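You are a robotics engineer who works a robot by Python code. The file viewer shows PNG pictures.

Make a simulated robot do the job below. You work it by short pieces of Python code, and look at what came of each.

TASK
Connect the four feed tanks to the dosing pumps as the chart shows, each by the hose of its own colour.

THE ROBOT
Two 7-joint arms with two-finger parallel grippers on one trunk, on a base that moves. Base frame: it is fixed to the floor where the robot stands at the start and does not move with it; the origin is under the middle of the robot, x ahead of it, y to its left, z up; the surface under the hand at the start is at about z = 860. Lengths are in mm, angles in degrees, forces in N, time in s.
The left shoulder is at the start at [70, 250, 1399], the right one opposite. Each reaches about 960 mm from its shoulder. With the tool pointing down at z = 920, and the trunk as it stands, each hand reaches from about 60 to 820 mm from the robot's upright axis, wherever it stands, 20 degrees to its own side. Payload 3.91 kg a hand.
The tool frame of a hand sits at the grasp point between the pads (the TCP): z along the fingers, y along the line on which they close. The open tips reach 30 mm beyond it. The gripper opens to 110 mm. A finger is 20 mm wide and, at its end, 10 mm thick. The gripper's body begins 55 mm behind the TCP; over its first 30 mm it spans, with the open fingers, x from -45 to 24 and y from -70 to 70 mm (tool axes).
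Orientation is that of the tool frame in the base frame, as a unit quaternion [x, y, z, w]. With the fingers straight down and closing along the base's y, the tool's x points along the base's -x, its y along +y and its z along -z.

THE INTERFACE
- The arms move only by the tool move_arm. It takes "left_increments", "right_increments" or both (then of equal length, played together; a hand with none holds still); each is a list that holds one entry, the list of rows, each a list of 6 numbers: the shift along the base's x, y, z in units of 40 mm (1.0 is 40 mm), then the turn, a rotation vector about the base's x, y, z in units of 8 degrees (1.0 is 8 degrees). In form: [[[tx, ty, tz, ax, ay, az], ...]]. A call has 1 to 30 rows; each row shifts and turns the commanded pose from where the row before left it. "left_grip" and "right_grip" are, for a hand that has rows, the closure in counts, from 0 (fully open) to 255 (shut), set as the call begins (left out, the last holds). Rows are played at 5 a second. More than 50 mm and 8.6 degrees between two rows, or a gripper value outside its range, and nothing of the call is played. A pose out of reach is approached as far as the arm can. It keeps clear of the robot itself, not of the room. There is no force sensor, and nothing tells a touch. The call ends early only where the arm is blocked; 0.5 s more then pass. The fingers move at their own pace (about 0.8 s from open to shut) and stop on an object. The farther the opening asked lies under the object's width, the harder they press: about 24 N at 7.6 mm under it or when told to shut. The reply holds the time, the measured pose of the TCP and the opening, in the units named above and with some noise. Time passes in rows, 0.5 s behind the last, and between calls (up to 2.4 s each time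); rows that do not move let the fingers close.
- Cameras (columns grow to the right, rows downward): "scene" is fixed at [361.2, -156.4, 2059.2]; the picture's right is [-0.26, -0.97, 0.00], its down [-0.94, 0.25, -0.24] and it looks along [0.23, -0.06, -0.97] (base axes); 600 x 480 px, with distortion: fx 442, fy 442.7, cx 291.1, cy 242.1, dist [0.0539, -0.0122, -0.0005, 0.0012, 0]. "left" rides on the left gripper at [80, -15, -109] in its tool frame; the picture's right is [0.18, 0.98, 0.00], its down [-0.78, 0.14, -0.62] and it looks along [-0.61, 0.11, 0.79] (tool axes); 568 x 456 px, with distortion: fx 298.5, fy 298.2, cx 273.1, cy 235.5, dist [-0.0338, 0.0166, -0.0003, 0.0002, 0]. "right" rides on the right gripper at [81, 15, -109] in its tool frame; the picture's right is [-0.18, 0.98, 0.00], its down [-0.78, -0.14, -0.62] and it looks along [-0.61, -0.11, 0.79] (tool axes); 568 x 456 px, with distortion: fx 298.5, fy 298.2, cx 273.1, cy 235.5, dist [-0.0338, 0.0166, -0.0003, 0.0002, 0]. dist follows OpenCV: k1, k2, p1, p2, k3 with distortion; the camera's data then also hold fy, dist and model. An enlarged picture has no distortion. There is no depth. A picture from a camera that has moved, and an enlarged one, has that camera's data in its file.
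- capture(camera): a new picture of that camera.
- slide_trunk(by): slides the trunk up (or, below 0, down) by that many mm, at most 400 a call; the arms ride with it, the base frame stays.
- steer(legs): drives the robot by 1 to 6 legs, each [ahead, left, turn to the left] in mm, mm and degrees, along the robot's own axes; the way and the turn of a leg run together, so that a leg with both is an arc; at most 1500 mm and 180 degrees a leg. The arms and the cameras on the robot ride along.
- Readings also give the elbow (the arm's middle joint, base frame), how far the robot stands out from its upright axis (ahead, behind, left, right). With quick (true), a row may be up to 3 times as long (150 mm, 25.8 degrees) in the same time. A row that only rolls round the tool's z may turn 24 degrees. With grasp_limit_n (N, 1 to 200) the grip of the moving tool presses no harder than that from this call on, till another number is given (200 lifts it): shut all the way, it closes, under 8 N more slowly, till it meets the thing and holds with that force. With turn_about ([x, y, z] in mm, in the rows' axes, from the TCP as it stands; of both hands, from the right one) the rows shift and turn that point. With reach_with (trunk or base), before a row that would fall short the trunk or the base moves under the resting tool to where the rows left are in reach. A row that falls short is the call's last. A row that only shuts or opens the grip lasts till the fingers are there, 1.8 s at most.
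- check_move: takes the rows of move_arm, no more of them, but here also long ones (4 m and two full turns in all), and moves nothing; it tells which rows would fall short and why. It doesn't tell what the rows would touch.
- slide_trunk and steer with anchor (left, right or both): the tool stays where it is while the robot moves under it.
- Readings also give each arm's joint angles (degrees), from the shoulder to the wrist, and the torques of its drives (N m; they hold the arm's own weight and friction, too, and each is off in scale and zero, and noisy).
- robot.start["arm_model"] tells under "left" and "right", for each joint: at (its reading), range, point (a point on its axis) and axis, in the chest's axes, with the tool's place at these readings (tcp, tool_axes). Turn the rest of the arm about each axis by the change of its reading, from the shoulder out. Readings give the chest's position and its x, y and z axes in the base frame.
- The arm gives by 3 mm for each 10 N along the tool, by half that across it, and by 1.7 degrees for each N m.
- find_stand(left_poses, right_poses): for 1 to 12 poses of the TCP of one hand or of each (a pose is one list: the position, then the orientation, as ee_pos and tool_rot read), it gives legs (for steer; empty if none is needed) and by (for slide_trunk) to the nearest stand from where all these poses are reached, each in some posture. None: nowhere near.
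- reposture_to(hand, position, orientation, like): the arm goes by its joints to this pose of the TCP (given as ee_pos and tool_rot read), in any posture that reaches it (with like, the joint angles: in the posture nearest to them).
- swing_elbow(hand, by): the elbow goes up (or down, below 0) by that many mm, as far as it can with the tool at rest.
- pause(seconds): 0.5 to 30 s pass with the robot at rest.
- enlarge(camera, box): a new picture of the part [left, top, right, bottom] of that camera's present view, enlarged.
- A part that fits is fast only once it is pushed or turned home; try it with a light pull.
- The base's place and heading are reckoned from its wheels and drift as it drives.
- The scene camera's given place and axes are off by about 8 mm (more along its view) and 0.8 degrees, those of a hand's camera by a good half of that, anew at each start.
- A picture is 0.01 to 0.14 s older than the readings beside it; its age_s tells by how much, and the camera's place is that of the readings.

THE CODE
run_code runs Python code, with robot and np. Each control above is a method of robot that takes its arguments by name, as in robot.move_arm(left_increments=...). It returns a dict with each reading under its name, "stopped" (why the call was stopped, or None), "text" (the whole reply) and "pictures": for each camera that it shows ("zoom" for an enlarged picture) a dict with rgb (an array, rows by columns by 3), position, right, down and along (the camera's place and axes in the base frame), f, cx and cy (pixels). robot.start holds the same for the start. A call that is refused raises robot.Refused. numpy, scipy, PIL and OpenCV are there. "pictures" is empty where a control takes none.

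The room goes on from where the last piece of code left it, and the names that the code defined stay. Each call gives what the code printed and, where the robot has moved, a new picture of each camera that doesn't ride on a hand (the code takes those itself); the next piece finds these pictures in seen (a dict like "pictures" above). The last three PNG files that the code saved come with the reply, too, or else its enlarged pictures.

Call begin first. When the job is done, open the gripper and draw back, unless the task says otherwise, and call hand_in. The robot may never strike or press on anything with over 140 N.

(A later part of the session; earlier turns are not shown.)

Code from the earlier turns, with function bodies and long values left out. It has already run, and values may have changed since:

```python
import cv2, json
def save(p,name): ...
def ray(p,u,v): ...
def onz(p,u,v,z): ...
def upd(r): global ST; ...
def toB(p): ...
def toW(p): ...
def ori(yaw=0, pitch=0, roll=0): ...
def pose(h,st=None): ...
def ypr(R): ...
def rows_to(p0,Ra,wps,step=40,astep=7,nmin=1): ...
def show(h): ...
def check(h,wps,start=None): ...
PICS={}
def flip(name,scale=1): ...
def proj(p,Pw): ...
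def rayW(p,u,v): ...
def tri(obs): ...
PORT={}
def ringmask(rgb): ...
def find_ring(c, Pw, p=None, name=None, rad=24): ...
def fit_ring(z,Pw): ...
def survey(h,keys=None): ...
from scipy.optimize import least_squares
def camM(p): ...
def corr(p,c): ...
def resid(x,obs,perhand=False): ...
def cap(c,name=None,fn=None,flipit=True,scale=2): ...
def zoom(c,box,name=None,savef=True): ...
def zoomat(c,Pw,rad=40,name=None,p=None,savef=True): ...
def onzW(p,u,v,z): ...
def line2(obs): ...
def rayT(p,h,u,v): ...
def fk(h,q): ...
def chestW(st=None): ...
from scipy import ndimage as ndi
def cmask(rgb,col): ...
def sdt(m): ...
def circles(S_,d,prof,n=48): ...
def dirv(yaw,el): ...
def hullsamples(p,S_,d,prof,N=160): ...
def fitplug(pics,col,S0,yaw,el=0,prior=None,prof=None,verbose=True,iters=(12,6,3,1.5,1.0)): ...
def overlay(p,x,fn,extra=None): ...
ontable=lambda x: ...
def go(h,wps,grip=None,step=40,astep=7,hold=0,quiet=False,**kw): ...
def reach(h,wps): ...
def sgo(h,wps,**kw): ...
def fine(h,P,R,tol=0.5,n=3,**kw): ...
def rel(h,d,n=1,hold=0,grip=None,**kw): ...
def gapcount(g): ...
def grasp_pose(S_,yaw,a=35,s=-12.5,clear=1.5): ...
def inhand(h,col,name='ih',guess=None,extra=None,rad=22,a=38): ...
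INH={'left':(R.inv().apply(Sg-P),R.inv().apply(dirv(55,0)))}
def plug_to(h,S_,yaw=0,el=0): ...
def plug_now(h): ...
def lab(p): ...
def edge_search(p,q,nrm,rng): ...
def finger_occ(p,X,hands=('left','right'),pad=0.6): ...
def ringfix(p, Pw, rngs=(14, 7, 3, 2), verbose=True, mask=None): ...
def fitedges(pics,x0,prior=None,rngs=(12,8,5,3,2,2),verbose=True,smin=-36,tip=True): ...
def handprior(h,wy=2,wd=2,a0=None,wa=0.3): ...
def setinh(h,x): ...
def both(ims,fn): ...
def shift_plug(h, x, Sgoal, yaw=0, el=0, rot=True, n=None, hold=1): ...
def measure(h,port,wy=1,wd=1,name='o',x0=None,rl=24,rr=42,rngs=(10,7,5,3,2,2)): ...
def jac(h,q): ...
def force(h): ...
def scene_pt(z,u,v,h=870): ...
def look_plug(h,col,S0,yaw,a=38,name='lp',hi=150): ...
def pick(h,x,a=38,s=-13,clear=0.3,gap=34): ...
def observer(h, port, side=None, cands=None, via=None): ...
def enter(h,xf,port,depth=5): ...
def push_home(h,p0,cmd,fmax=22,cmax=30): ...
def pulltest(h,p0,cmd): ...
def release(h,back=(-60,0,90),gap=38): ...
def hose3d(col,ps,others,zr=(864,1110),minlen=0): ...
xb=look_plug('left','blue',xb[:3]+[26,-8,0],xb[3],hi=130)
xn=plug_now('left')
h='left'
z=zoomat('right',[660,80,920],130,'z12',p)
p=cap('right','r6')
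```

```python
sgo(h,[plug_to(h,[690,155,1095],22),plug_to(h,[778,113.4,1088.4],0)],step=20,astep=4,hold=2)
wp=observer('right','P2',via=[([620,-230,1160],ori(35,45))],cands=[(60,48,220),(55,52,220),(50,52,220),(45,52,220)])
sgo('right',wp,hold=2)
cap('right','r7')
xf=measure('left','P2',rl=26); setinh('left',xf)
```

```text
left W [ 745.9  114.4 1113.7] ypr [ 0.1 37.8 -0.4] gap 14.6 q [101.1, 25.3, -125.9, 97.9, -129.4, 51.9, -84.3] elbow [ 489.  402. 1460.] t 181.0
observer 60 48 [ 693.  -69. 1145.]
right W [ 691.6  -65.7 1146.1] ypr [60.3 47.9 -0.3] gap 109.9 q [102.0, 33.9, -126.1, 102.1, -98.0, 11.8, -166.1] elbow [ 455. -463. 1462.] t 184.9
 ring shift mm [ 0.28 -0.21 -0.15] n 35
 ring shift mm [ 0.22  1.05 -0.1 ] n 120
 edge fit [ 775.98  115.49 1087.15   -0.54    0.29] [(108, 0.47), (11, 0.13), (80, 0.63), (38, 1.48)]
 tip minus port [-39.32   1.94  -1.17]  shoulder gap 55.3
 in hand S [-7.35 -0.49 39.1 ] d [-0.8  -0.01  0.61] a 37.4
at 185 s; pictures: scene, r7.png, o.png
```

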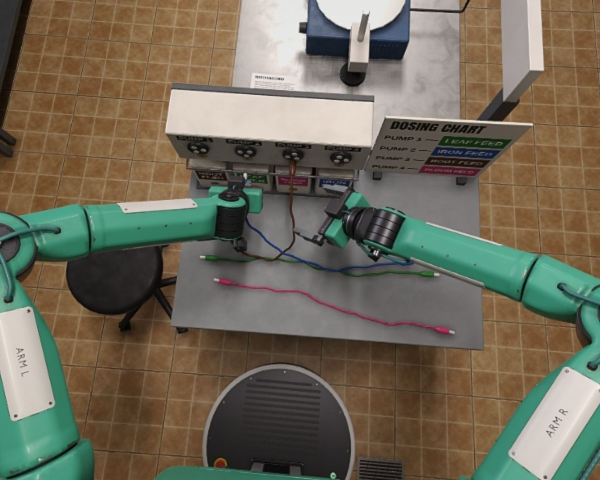

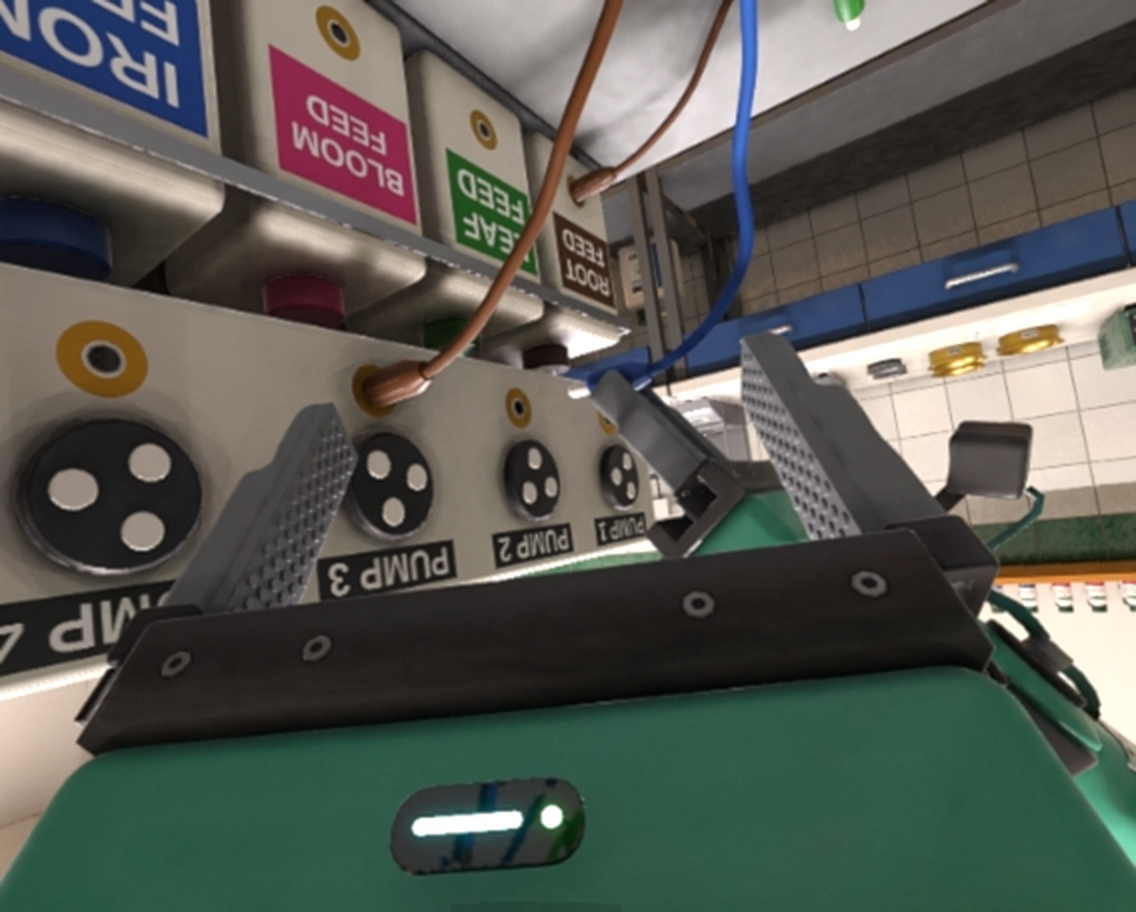

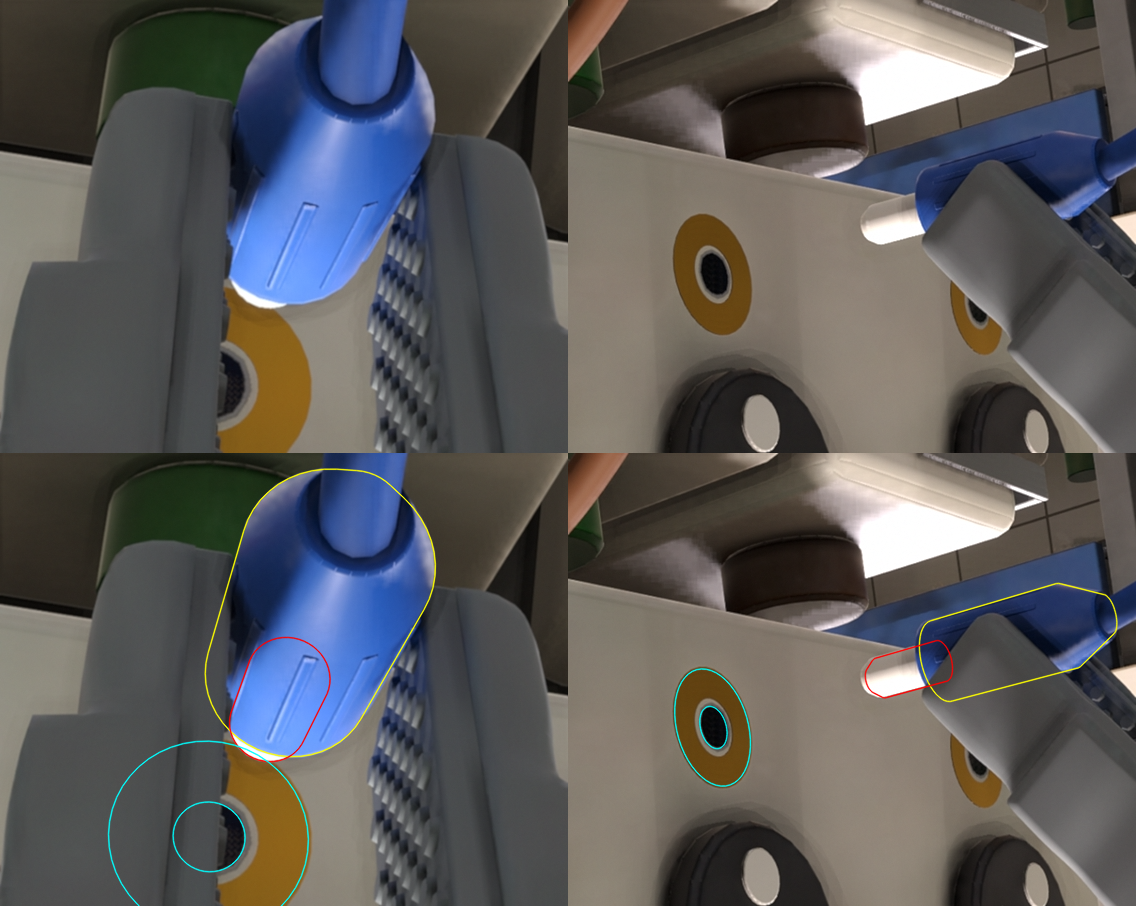

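```python
shift_plug('left',xf,PORT['P2']-[23,0,0],rot=False)
xf=measure('left','P2',rl=26); setinh('left',xf)
```

```text
left W [ 777.9  114.  1114.1] ypr [ 0.1 37.7 -0.4] gap 14.6 q [100.0, 23.4, -125.4, 91.6, -126.3, 49.5, -88.5] elbow [ 494.  385. 1454.] t 187.9
 ring shift mm [ 0.25 -0.4  -0.08] n 32
 ring shift mm [ 0.19  1.13 -0.12] n 107
 edge fit [ 808.21  113.05 1087.87   -0.62    0.29] [(104, 1.21), (11, 0.33), (76, 0.66), (34, 0.79)]
 tip minus port [-7.1  -0.52 -0.45]  shoulder gap 23.1
 in hand S [-7.97 -0.81 39.3 ] d [-0.8  -0.01  0.61] a 37.4
at 188 s; pictures: scene, o.png
```

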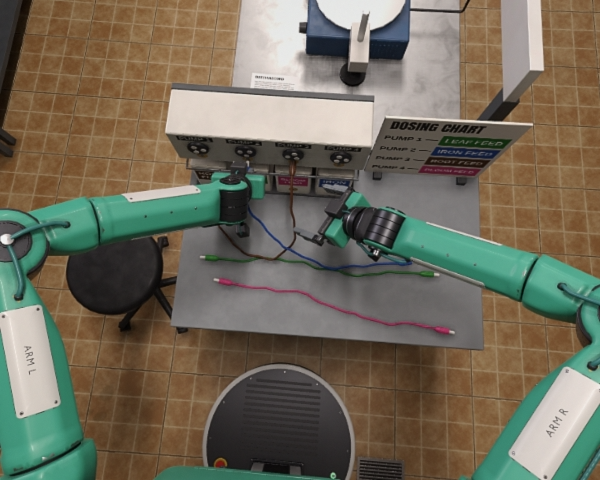

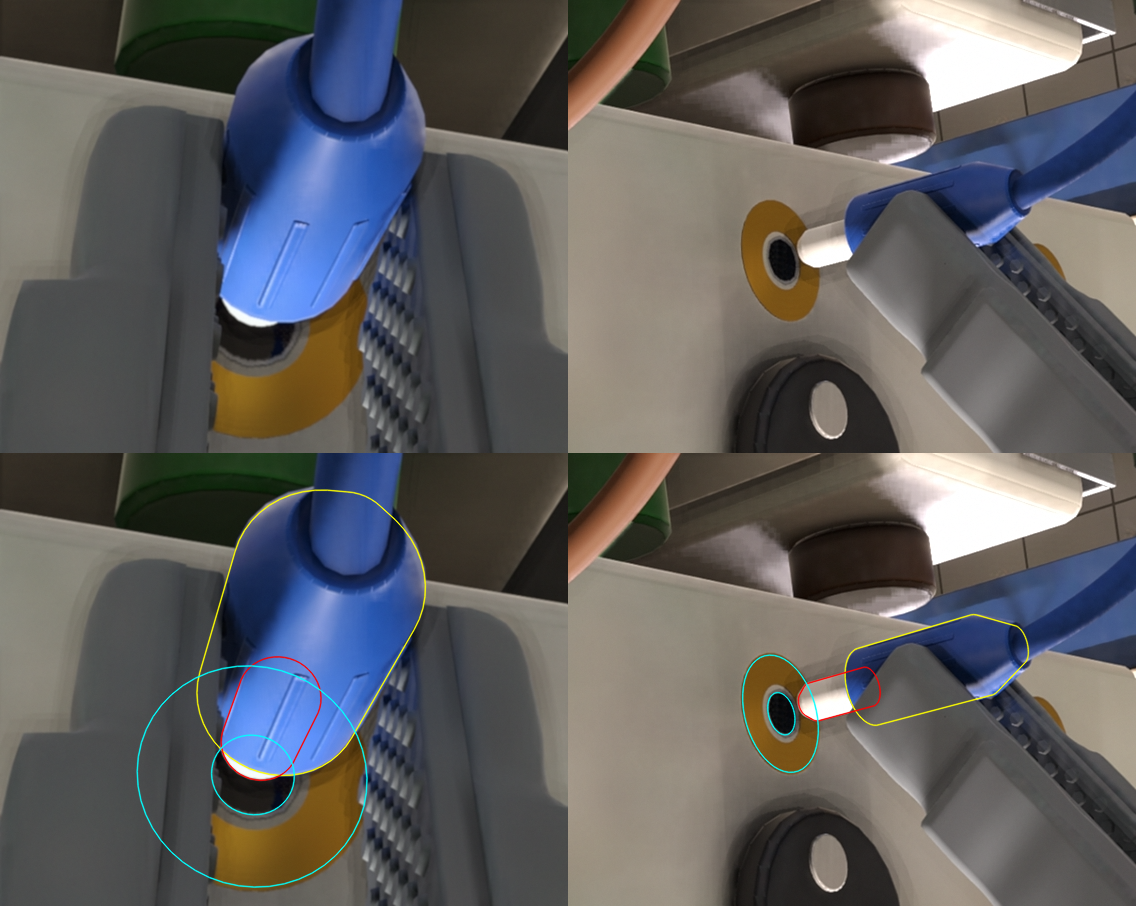

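```python
p0=enter('left',xf,'P2')
assert force('left')[0]<8
cmd=push_home('left',p0,8)
x2=measure('left','P2',rl=26)
```

```text
[ 781.92  114.19 1114.4 ]
[ 8.15 -1.85  0.4 ] F [ 3.55 -1.88 -1.35]
cmd 12 [11.71 -0.83  0.3 ] F [ 2.81 -0.66  2.34]
cmd 16 [13.38 -0.47 -0.3 ] F [ 7.2  -1.26  1.6 ]
cmd 18 [13.29 -0.82  0.1 ] F [ 9.23 -1.05  1.68]
cmd 20 [15.06 -0.74  1.1 ] F [12.26 -2.04  2.06]
cmd 22 [18.72 -0.01  0.2 ] F [ 9.77 -1.44  2.33]
cmd 24 [19.23  0.06  0.2 ] F [12.62 -2.59 -0.55]
 ring shift mm [0.06 0.25 0.01] n 20
 ring shift mm [ 0.21  1.61 -0.06] n 50
 edge fit [ 830.76  114.11 1088.06    0.93   -1.7 ] [(84, 0.38), (59, 0.62)]
 tip minus port [15.45  0.97 -0.81]  shoulder gap 0.5
at 194 s; pictures: scene, o.png
```

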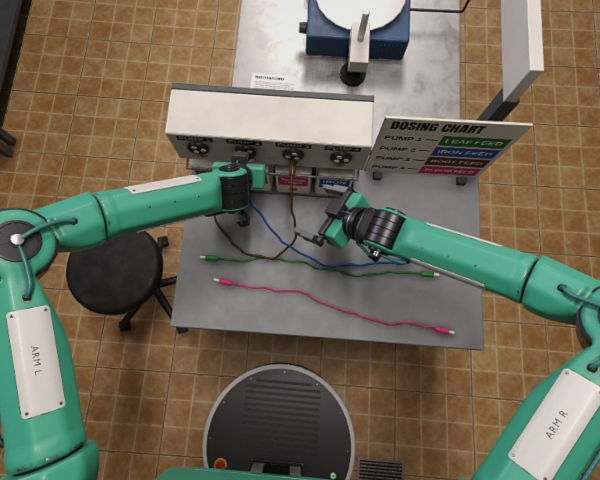

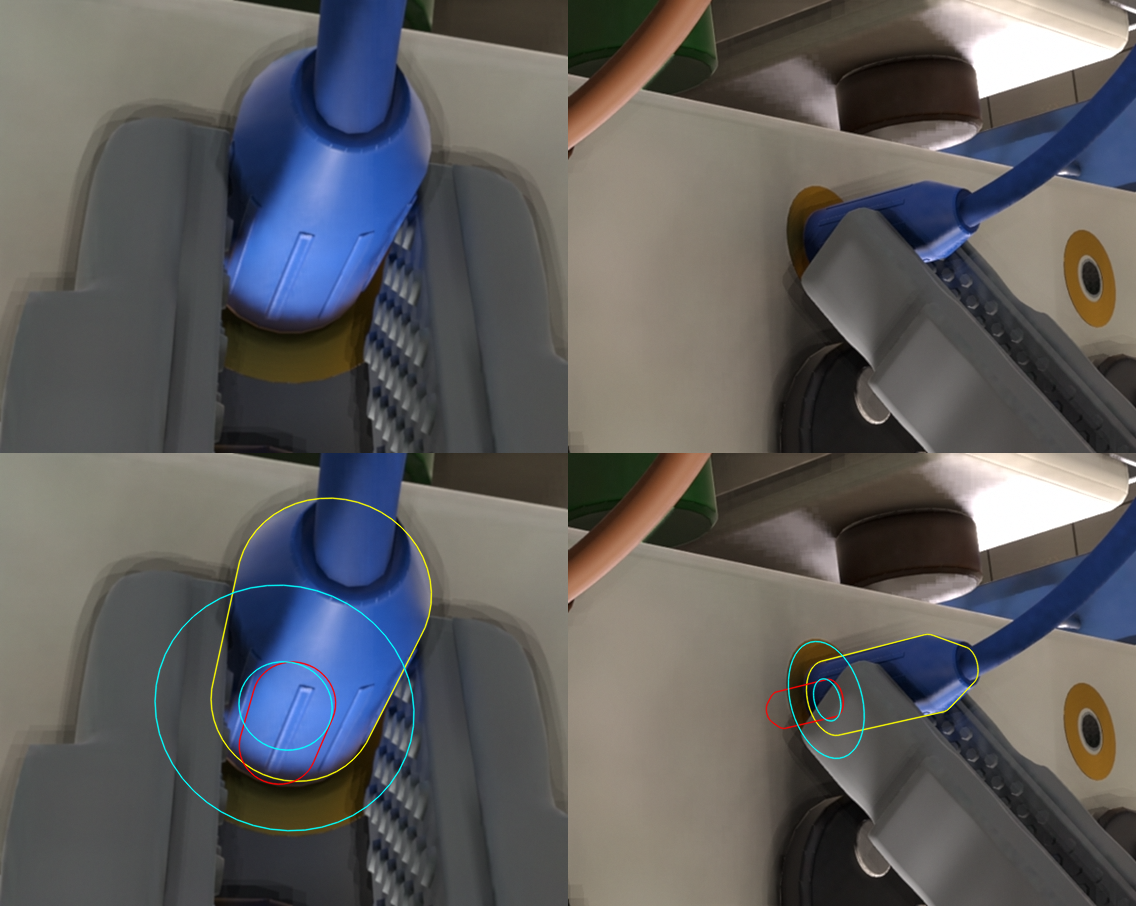

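```python
rel('left',[2,0,0],n=2,hold=1); cmd+=2; print(pose('left')[0]-p0,force('left'))
ok=pulltest('left',p0,cmd); print(ok)
if ok:
    release('left')
    z=zoomat('right',PORT['P2']-[15,0,0],40,'z8')
    sgo('left',([620,340,1180],ori(-10,35)))
    sgo('right',[([640,-220,1170],ori(35,40)),([620,-480,1150],ori(-10,20))])
    z=zoom('scene',[160,140,490,360],'s3')
```

```text
[19.9  -1.29  0.4 ] [15.86 -1.33  0.24]
neutral [19.68 -1.26  0.2 ] F [2.15 1.33 5.35]
pull [19.4  -1.04  0.2 ] F [-5.52  3.14  2.92]
back [19.52 -1.1   0.5 ] F [2.01 2.07 3.12]
True
left W [ 739.7  113.4 1205.4] ypr [-0.4 37.6 -0.5] gap 38.4 q [111.4, 27.1, -124.3, 102.3, -118.1, 54.5, -90.7] elbow [ 466.  412. 1523.] t 200.8
left W [ 621.8  341.7 1179.8] ypr [-9.6 35.6  0. ] gap 38.4 q [108.9, 71.4, -122.2, 122.5, -122.4, 50.2, -125.0] elbow [ 267.  622. 1435.] t 203.1
right W [ 623.8 -484.5 1145. ] ypr [-9.9 20.3  0.1] gap 109.9 q [106.5, 74.4, -121.6, 106.1, -105.3, 58.6, -133.7] elbow [ 237. -632. 1430.] t 206.8
at 207 s; pictures: scene, z8.png, s3.png
```

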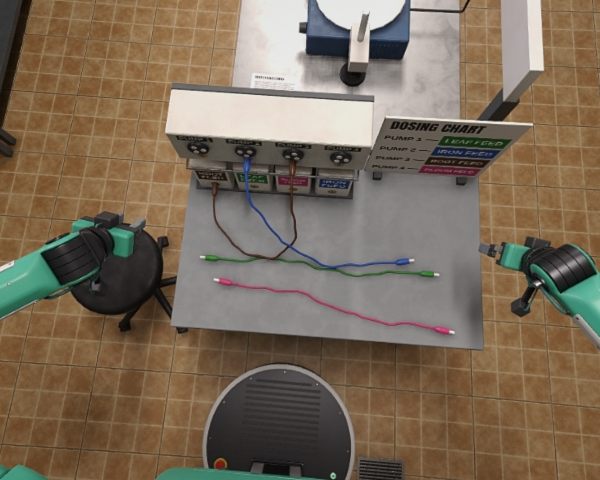

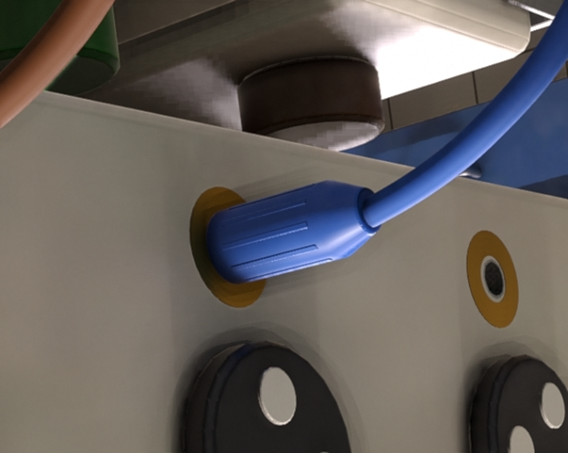

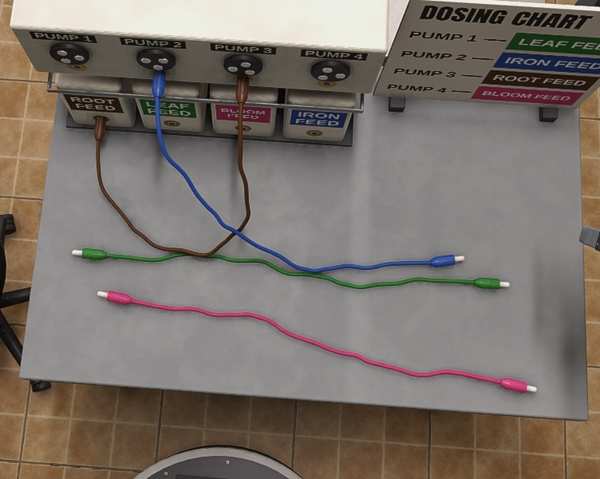

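```python
s3=PICS['s3']
a_=scene_pt(s3,455,259)+[4,-7,0]; b_=scene_pt(s3,433,262)+[4,-7,0]; yw=np.degrees(np.arctan2((a_-b_)[1],(a_-b_)[0])); print(a_,yw)
xb=look_plug('right','blue',a_,yw)
cap('right','r8');
```

```text
[ 659.68 -329.52  870.  ] -77.93201127390057
right W [ 655.6 -318.8 1023. ] ypr [-78.2   5.1  -0.4] gap 41.4 q [88.9, 45.2, -117.4, 91.6, -96.3, 65.0, -53.3] elbow [ 410. -523. 1388.] t 210.0
fit blue [ 657.87 -329.6   870.35  -77.55   -0.05] inl 0.84 med 0.64
 edge fit [ 657.94 -329.68  870.28  -77.32    0.01] [(129, 0.35), (46, 0.09)]
right W [ 651.8 -298.7  948.1] ypr [-77.4  37.7   0.1] gap 41.4 q [82.0, 27.5, -126.3, 85.7, -119.5, 81.0, -29.9] elbow [ 474. -424. 1343.] t 211.6
 edge fit [ 658.16 -330.93  867.72  -78.04    2.88] [(129, 1.67), (47, 0.42), (127, 1.65), (27, 1.49)]
at 212 s; pictures: scene, lp.png, r8.png
```

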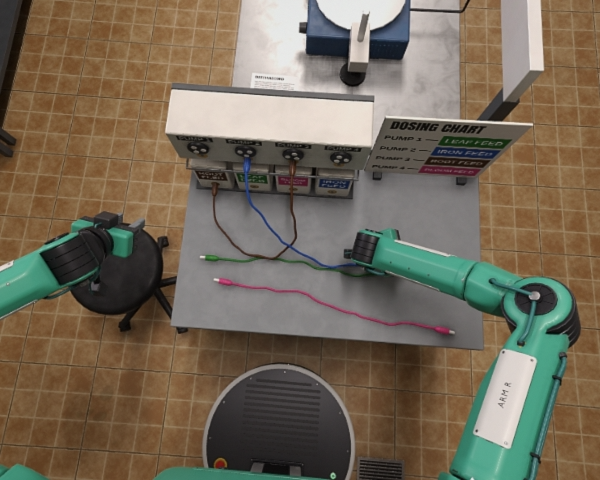

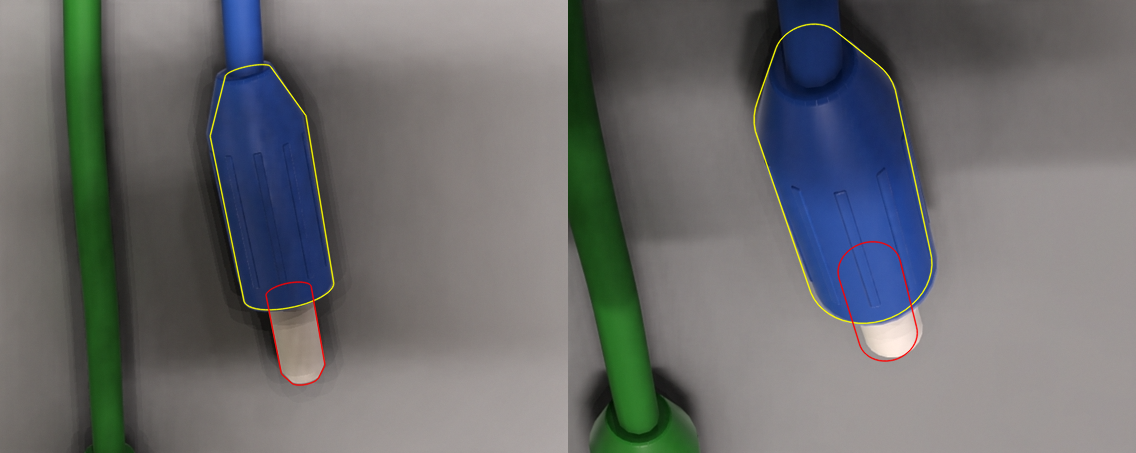

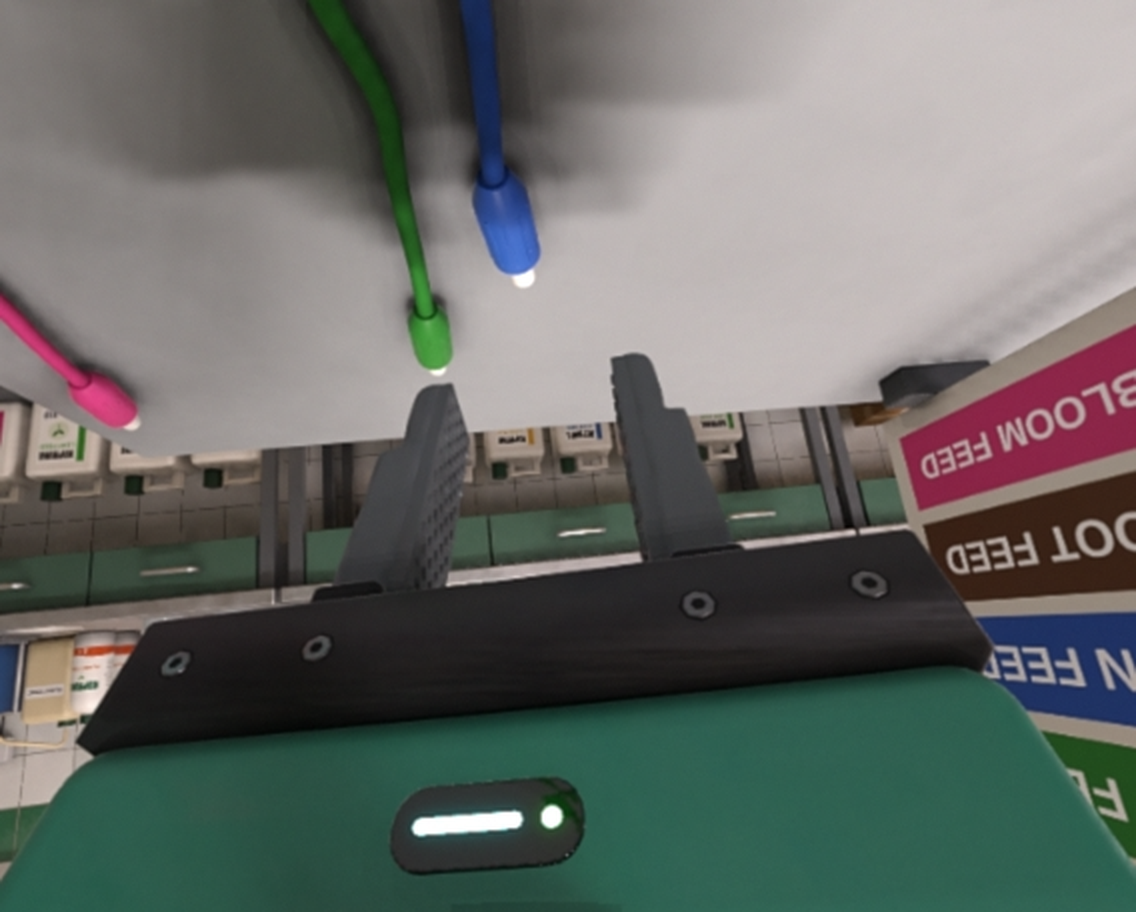

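```python
xb=np.array([658.1,-330.3,869.0,-77.6,0]); h='right'
pick(h,xb,s=-14,gap=28)
wp=[plug_to(h,[662,-328,905],-76),plug_to(h,[730,-280,935],-55),plug_to(h,[775,-190,925],-28),plug_to(h,[778,-106.1,903],0)]
sgo(h,wp,step=20,astep=4,hold=2)
wp=[([620,300,1080],ori(-35,45)),([640,240,985],ori(-48,50))]
print(reach('left',wp))
```

```text
right W [ 651.6 -300.   898.2] ypr [-77.5  37.8   0.1] gap 28.4 q [76.6, 24.9, -126.9, 79.1, -121.5, 77.4, -29.6] elbow [ 471. -409. 1305.] t 214.2
right W [ 648.4 -298.8  892.2] ypr [-78.   37.9   0.3] gap 28.4 q [76.0, 24.6, -127.0, 78.6, -121.8, 77.3, -28.7] elbow [ 472. -407. 1305.] t 215.5
right W [ 650.9 -298.3  893.8] ypr [-78.   38.2   0.2] gap 14.7 q [76.0, 24.5, -127.0, 78.5, -121.7, 77.4, -28.9] elbow [ 474. -405. 1305.] t 217.3
 in hand S [-10.41   0.31  39.75] d [-0.79  0.01  0.62] a 38.2
right W [ 745.6 -105.5  927.4] ypr [-0.1 37.6 -0.2] gap 14.7 q [79.3, 16.9, -126.7, 79.1, -146.1, 45.7, -76.8] elbow [ 496. -355. 1324.] t 222.5
True
at 223 s; pictures: scene
```

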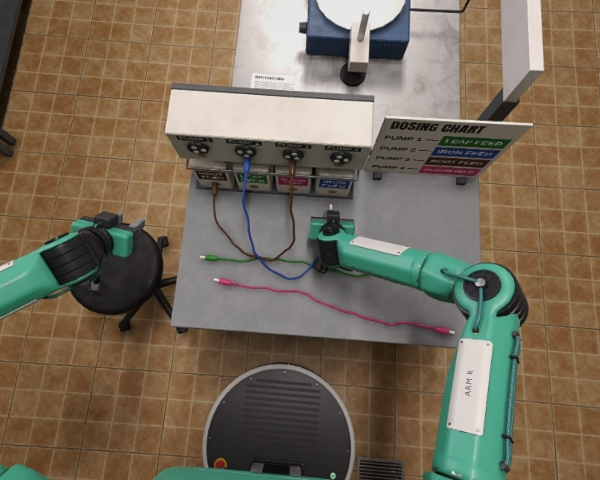

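```python
sgo('left',wp,grip=0,hold=2)
cap('left','l9')
xf=measure('right','T4',rl=26); setinh('right',xf)
```

```text
left W [640.1 238.8 985. ] ypr [-47.9  49.8  -0. ] gap 109.8 q [73.9, 57.8, -115.0, 102.3, -148.8, 6.8, -137.8] elbow [ 344.  574. 1327.] t 225.2
 ring shift mm [-3.3  -0.32 -3.13] n 38
 ring shift mm [ 2.08  0.01 -0.22] n 116
 edge fit [ 776.68 -104.44  902.18    0.37   -0.42] [(104, 1.87), (4, 0.82), (41, 0.22), (42, 0.21)]
 tip minus port [-38.63   1.76  -0.94]  shoulder gap 54.6
 in hand S [-9.35  1.39 39.06] d [-0.79  0.01  0.62] a 38.1
at 225 s; pictures: scene, l9.png, o.png
```

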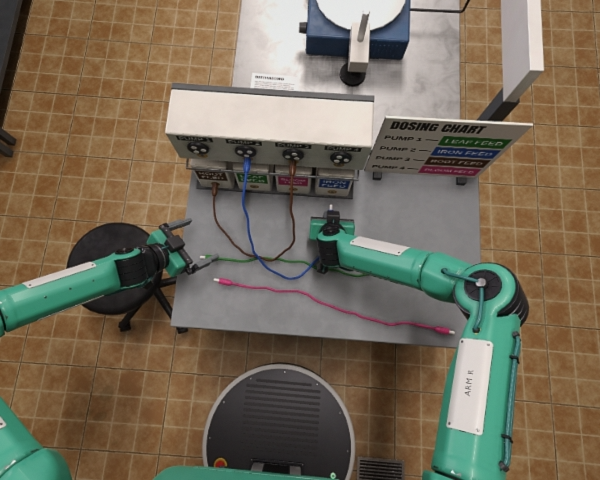

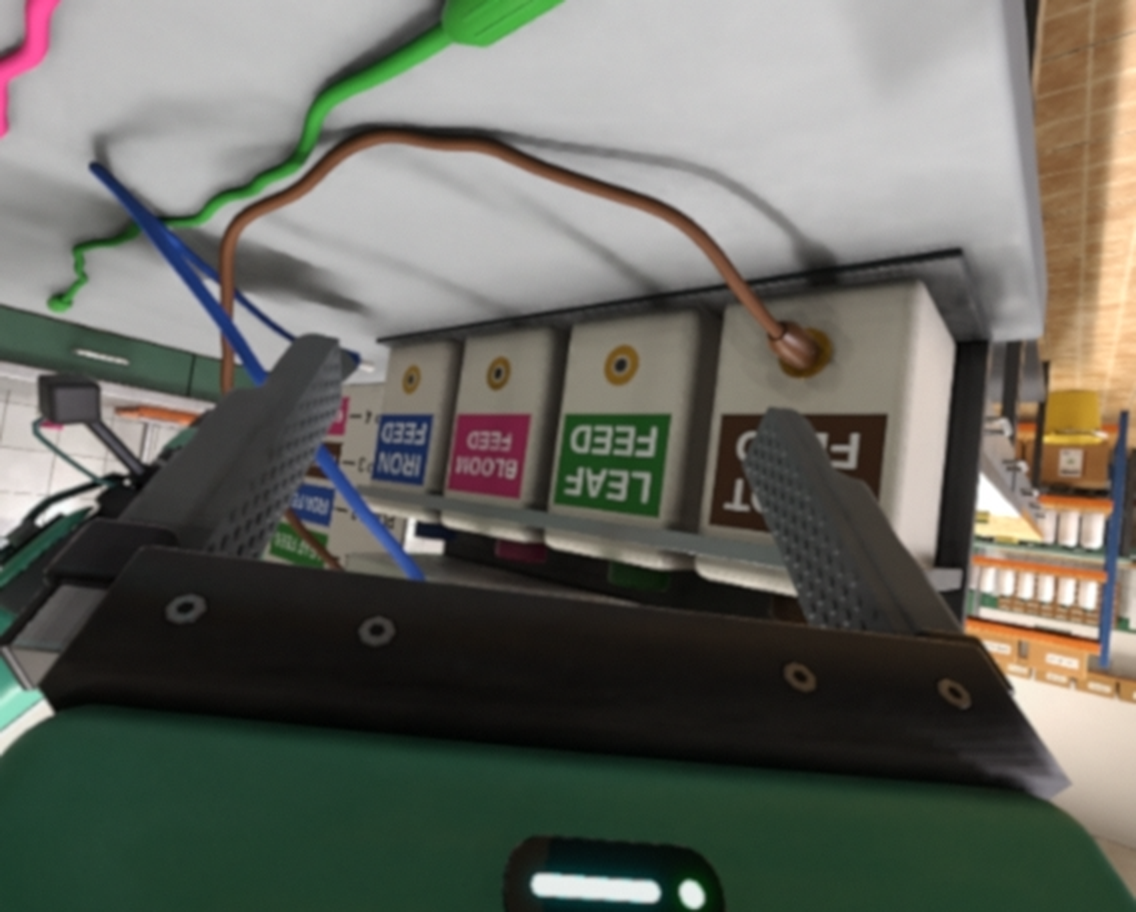

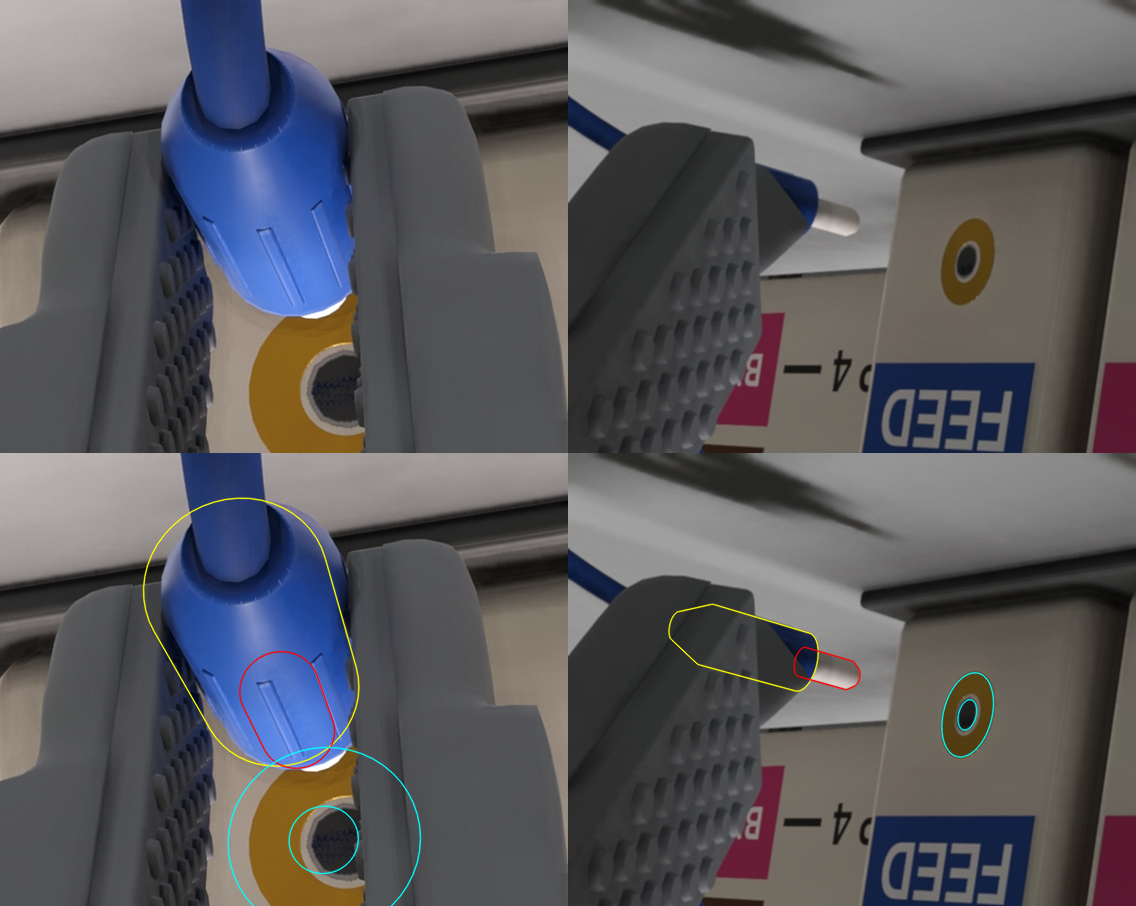

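```python
def ringfix(p,Pw,verbose=True):
    C=circles(np.array(Pw),np.array([1.,0,0]),[(0,12.9)],160); uv=proj(p,C); tg=np.roll(uv,-1,0)-np.roll(uv,1,0); tg/=np.linalg.norm(tg,axis=1)[:,None]; nr=np.c_[tg[:,1],-tg[:,0]]
    c0=uv.mean(0); nr*=np.sign(((uv-c0)*nr).sum(1))[:,None]; sc=np.linalg.norm(toW(p['position'])-Pw)/p['f']
    hsv=cv2.cvtColor(cv2.GaussianBlur(p['rgb'],(0,0),1),cv2.COLOR_RGB2HSV); ym=((hsv[...,0]>14)&(hsv[...,0]<30)&(hsv[...,1]>115)).astype(float)
    ym=cv2.GaussianBlur(ym,(0,0),1.0)
    def f(q): return ndi.map_coordinates(ym,[q[...,1],q[...,0]],order=1)
    rg=int(4/sc); g=np.array([(a,b_) for a in range(-rg,rg+1) for b_ in range(-rg,rg+1)],float)
    Q=uv[None]+g[:,None]; sco=np.clip(f(Q-2*nr)-f(Q+2*nr),-0.3,1); k=(sco.sum(1)-0.004*(g**2).sum(1)*sc*sc*100).argmax(); sh=g[k]; ok=sco[k]>0.5
    if ok.sum()<15: print('ring not found'); return p
    e,w=edge_search(p,uv+sh,nr,2.5); off=nr@sh+e
    s0=sh.copy(); sh=least_squares(lambda v:np.r_[((nr@v-off)*w)[ok],(v-s0)*0.2],sh,loss='cauchy',f_scale=0.7).x
    q=dict(p); q['cx']=p['cx']+sh[0]; q['cy']=p['cy']+sh[1]
    if verbose: print(' ring shift mm',(sh*sc).round(2),'n',ok.sum())
    return q
INH['right']=(np.array([-10.0,0.4,39.3]),np.array([-0.787,0,0.617]))
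xf=measure('right','T4',rl=26); setinh('right',xf)
```

```text
ring shift mm [-0.17  0.01] n 42
 ring shift mm [2.1 0. ] n 160
 edge fit [ 777.07 -105.28  901.97   -0.03   -0.14] [(106, 0.35), (9, 0.32), (41, 0.22), (42, 0.27)]
 tip minus port [-38.23   0.81  -1.07]  shoulder gap 54.2
 in hand S [-9.54  0.55 39.46] d [-0.79  0.    0.61] a 37.8
at 225 s; pictures: o.png
```

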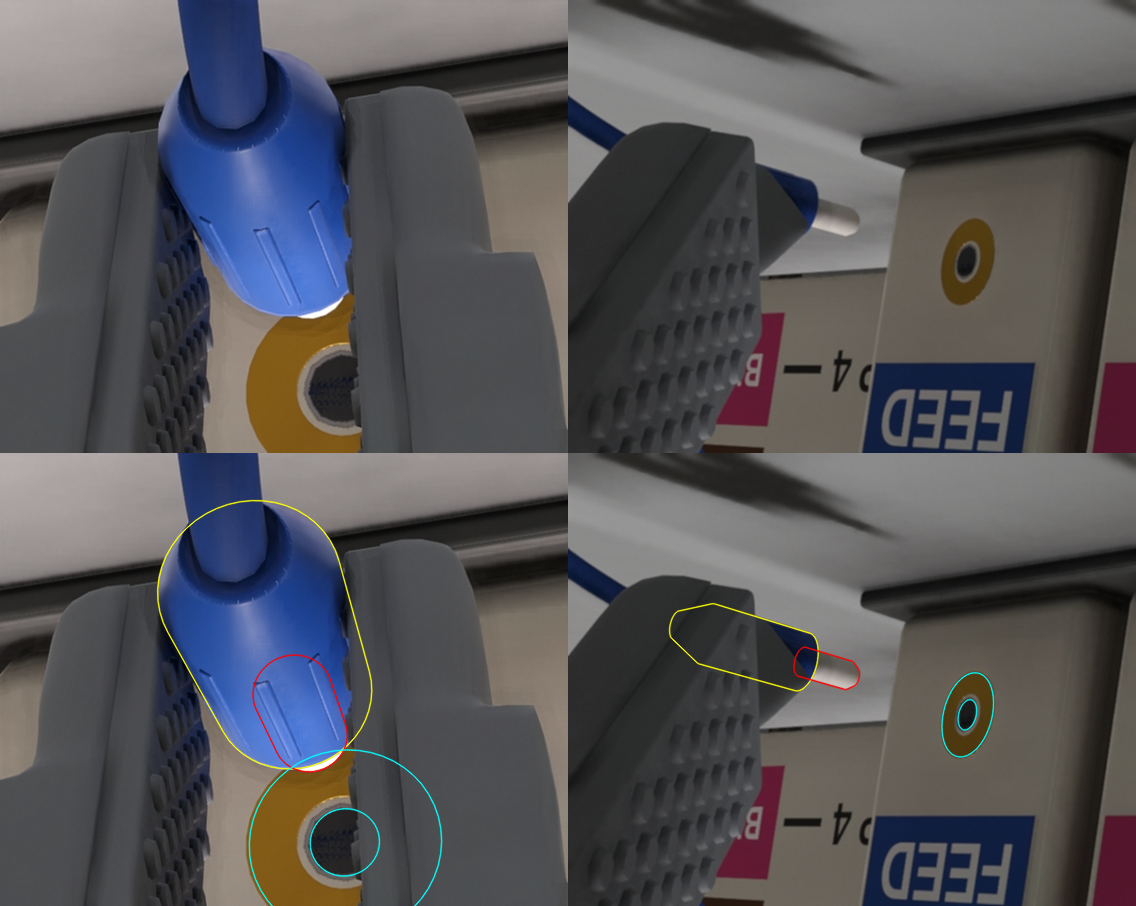

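```python
shift_plug('right',xf,PORT['T4']-[23,0,0],rot=False)
xf=measure('right','T4',rl=26); setinh('right',xf)
```

```text
right W [ 775.3 -106.8  928.6] ypr [-0.1 37.6 -0.2] gap 14.7 q [80.0, 15.3, -126.5, 73.7, -141.5, 42.5, -81.4] elbow [ 501. -343. 1319.] t 227.9
 ring shift mm [-0.3  -0.18] n 56
 ring shift mm [1.9  0.12] n 145
 edge fit [ 807.72 -106.19  904.05   -0.15    0.2 ] [(100, 0.32), (9, 0.62), (70, 0.66), (40, 0.95)]
 tip minus port [-7.58 -0.13  1.11]  shoulder gap 23.6
 in hand S [-10.68   0.76  39.23] d [-0.79 -0.    0.61] a 37.4
at 228 s; pictures: scene, o.png
```

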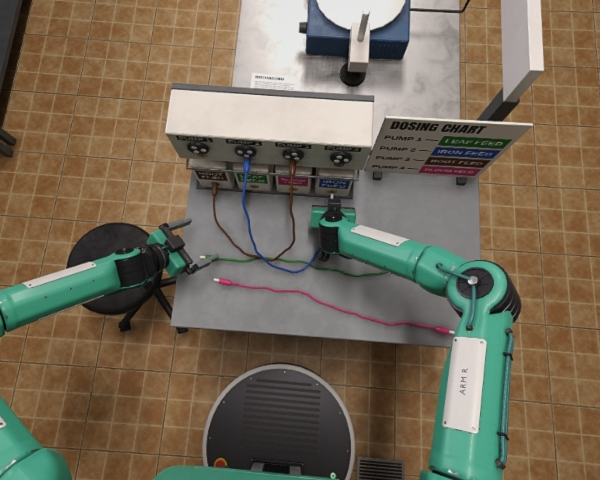

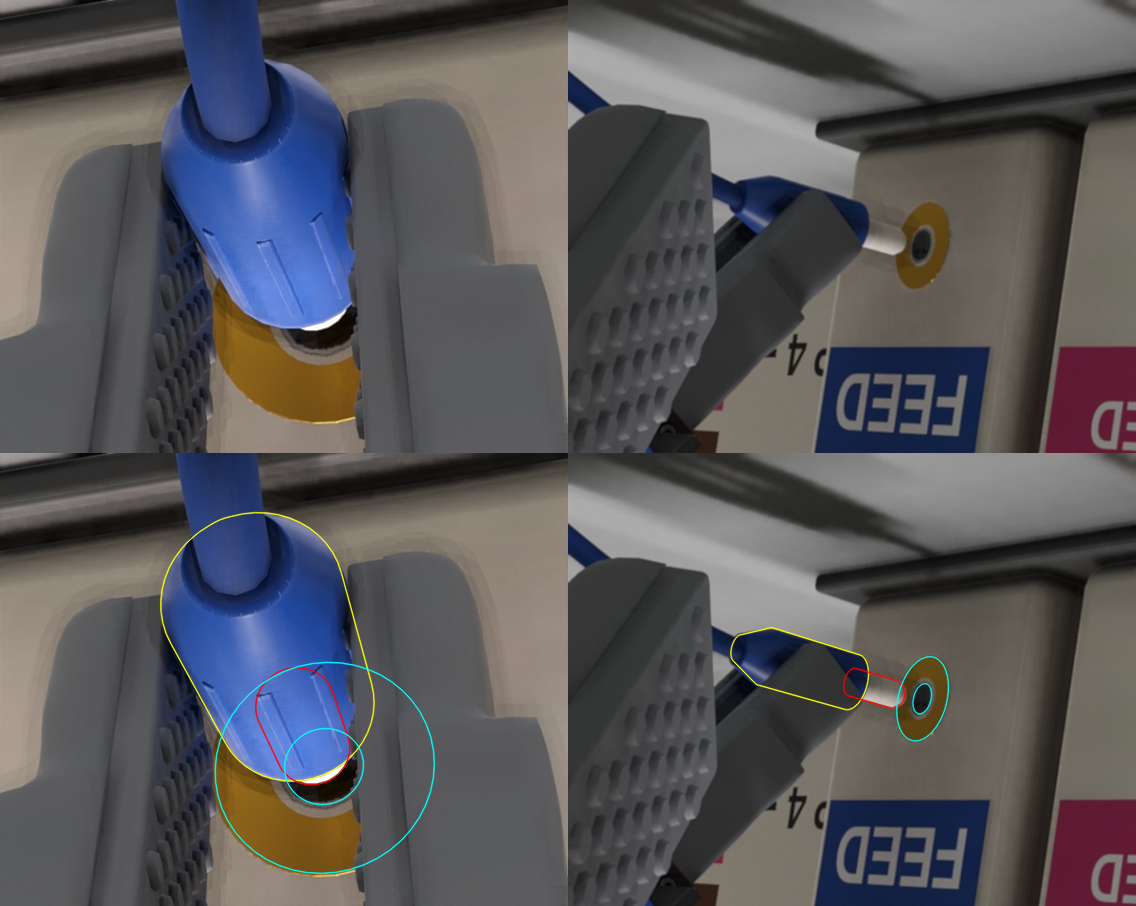

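```python
def push_home(h,p0,cmd,fmax=22,cmax=30):
    while cmd<cmax:
        st=4 if cmd<13 else 2
        rel(h,[st,0,0],n=2,hold=1); cmd+=st; d=pose(h)[0]-p0; F=force(h); print('cmd',cmd,d,'F',F)
        if F[0]>fmax or (d[0]>17 and cmd-d[0]>5.5) or (d[0]<9 and cmd-d[0]>5.5): break
    return cmd
p0=enter('right',xf,'T4')
assert force('right')[0]<8
cmd=push_home('right',p0,8)
x2=measure('right','T4',rl=26)
```

```text
[ 780.8  -105.55  927.4 ]
[ 8.86 -0.86  0.2 ] F [2.81 1.4  0.87]
cmd 12 [11.87 -0.99 -0.4 ] F [ 4.86  3.19 -1.3 ]
cmd 16 [12.37 -0.61  0.5 ] F [ 6.82  2.39 -0.14]
cmd 18 [12.91 -0.95 -0.8 ] F [10.73  2.67 -0.74]
cmd 20 [15.73 -1.77  0.9 ] F [14.18  3.32 -2.33]
cmd 22 [18.07 -1.18 -0.1 ] F [12.01  3.07 -2.54]
cmd 24 [19.23 -0.25 -1.9 ] F [12.83  2.99 -2.72]
cmd 26 [19.32 -0.22 -1.8 ] F [16.62  3.33 -3.  ]
 ring shift mm [-0.26 -0.22] n 29
 ring shift mm [-0.23 -0.41] n 92
 edge fit [ 830.63 -106.05  903.22   -0.36   -0.43] [(106, 0.29), (56, 0.73)]
 tip minus port [15.33 -0.05  0.1 ]  shoulder gap 0.7
at 235 s; pictures: scene, o.png
```

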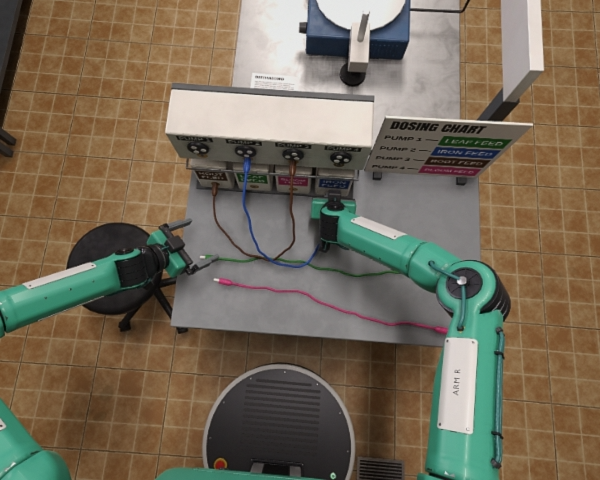

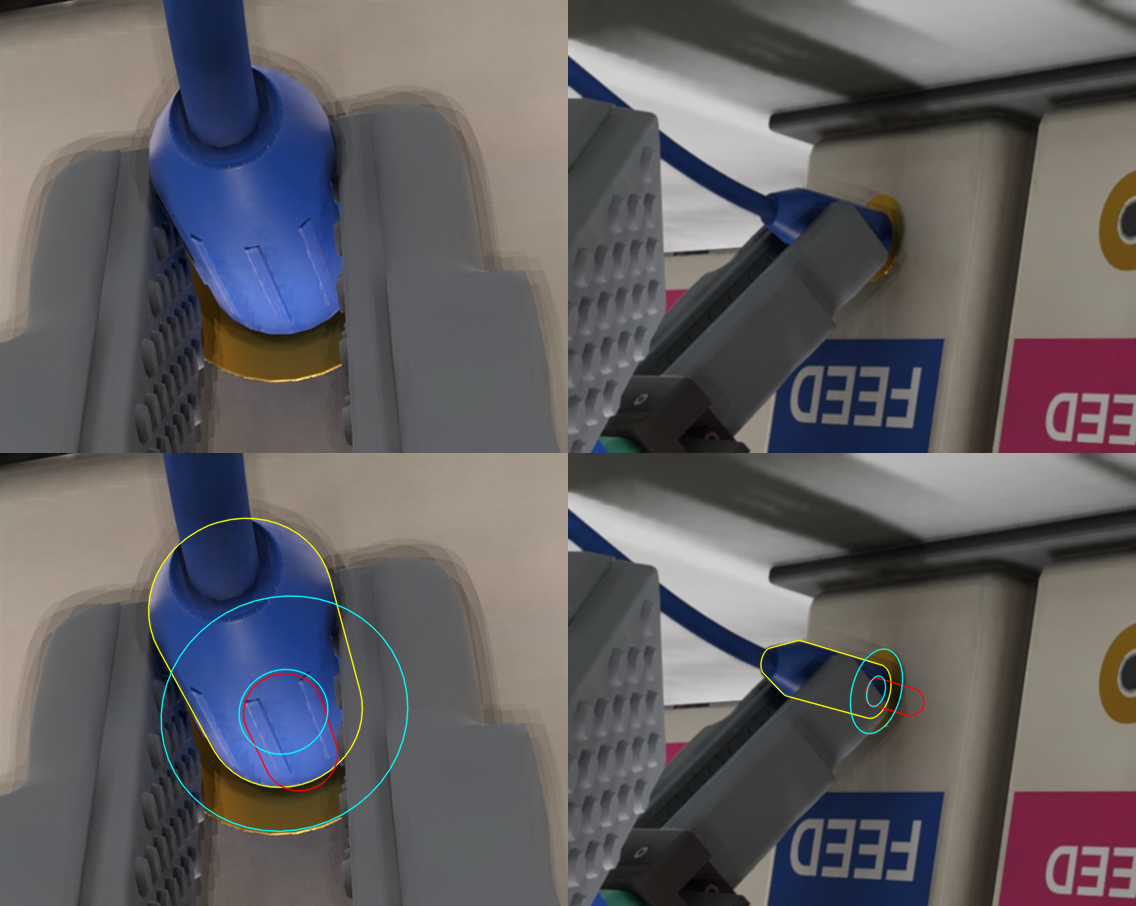

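```python
ok=pulltest('right',p0,cmd); print(ok)
if ok:
    release('right',back=(-60,-40,90))
    z=zoomat('left',PORT['T4']-[15,0,0],40,'z8')
    sgo('right',([620,-330,1060],ori(30,32)),grip=0)
    z=zoom('scene',[160,140,490,360],'s4')
    cap('right','r9');cap('left','l10')
```

```text
neutral [19.1  -0.19 -2.2 ] F [ 0.33  2.49 -0.15]
pull [18.82 -0.29 -2.4 ] F [-9.09  0.43  2.42]
back [18.98 -0.45 -2.1 ] F [-0.52 -0.87  2.58]
True
right W [ 738.4 -146.9 1016.2] ypr [ 0. 38. -0.] gap 37.6 q [89.9, 25.8, -126.4, 92.8, -141.5, 48.8, -80.6] elbow [ 483. -414. 1386.] t 241.1
right W [ 620.8 -330.  1060.9] ypr [29.9 32.1  0.5] gap 109.5 q [95.1, 64.6, -125.3, 111.4, -118.1, 31.0, -148.5] elbow [ 304. -607. 1407.] t 242.8
at 243 s; pictures: scene, s4.png, r9.png, l10.png
```

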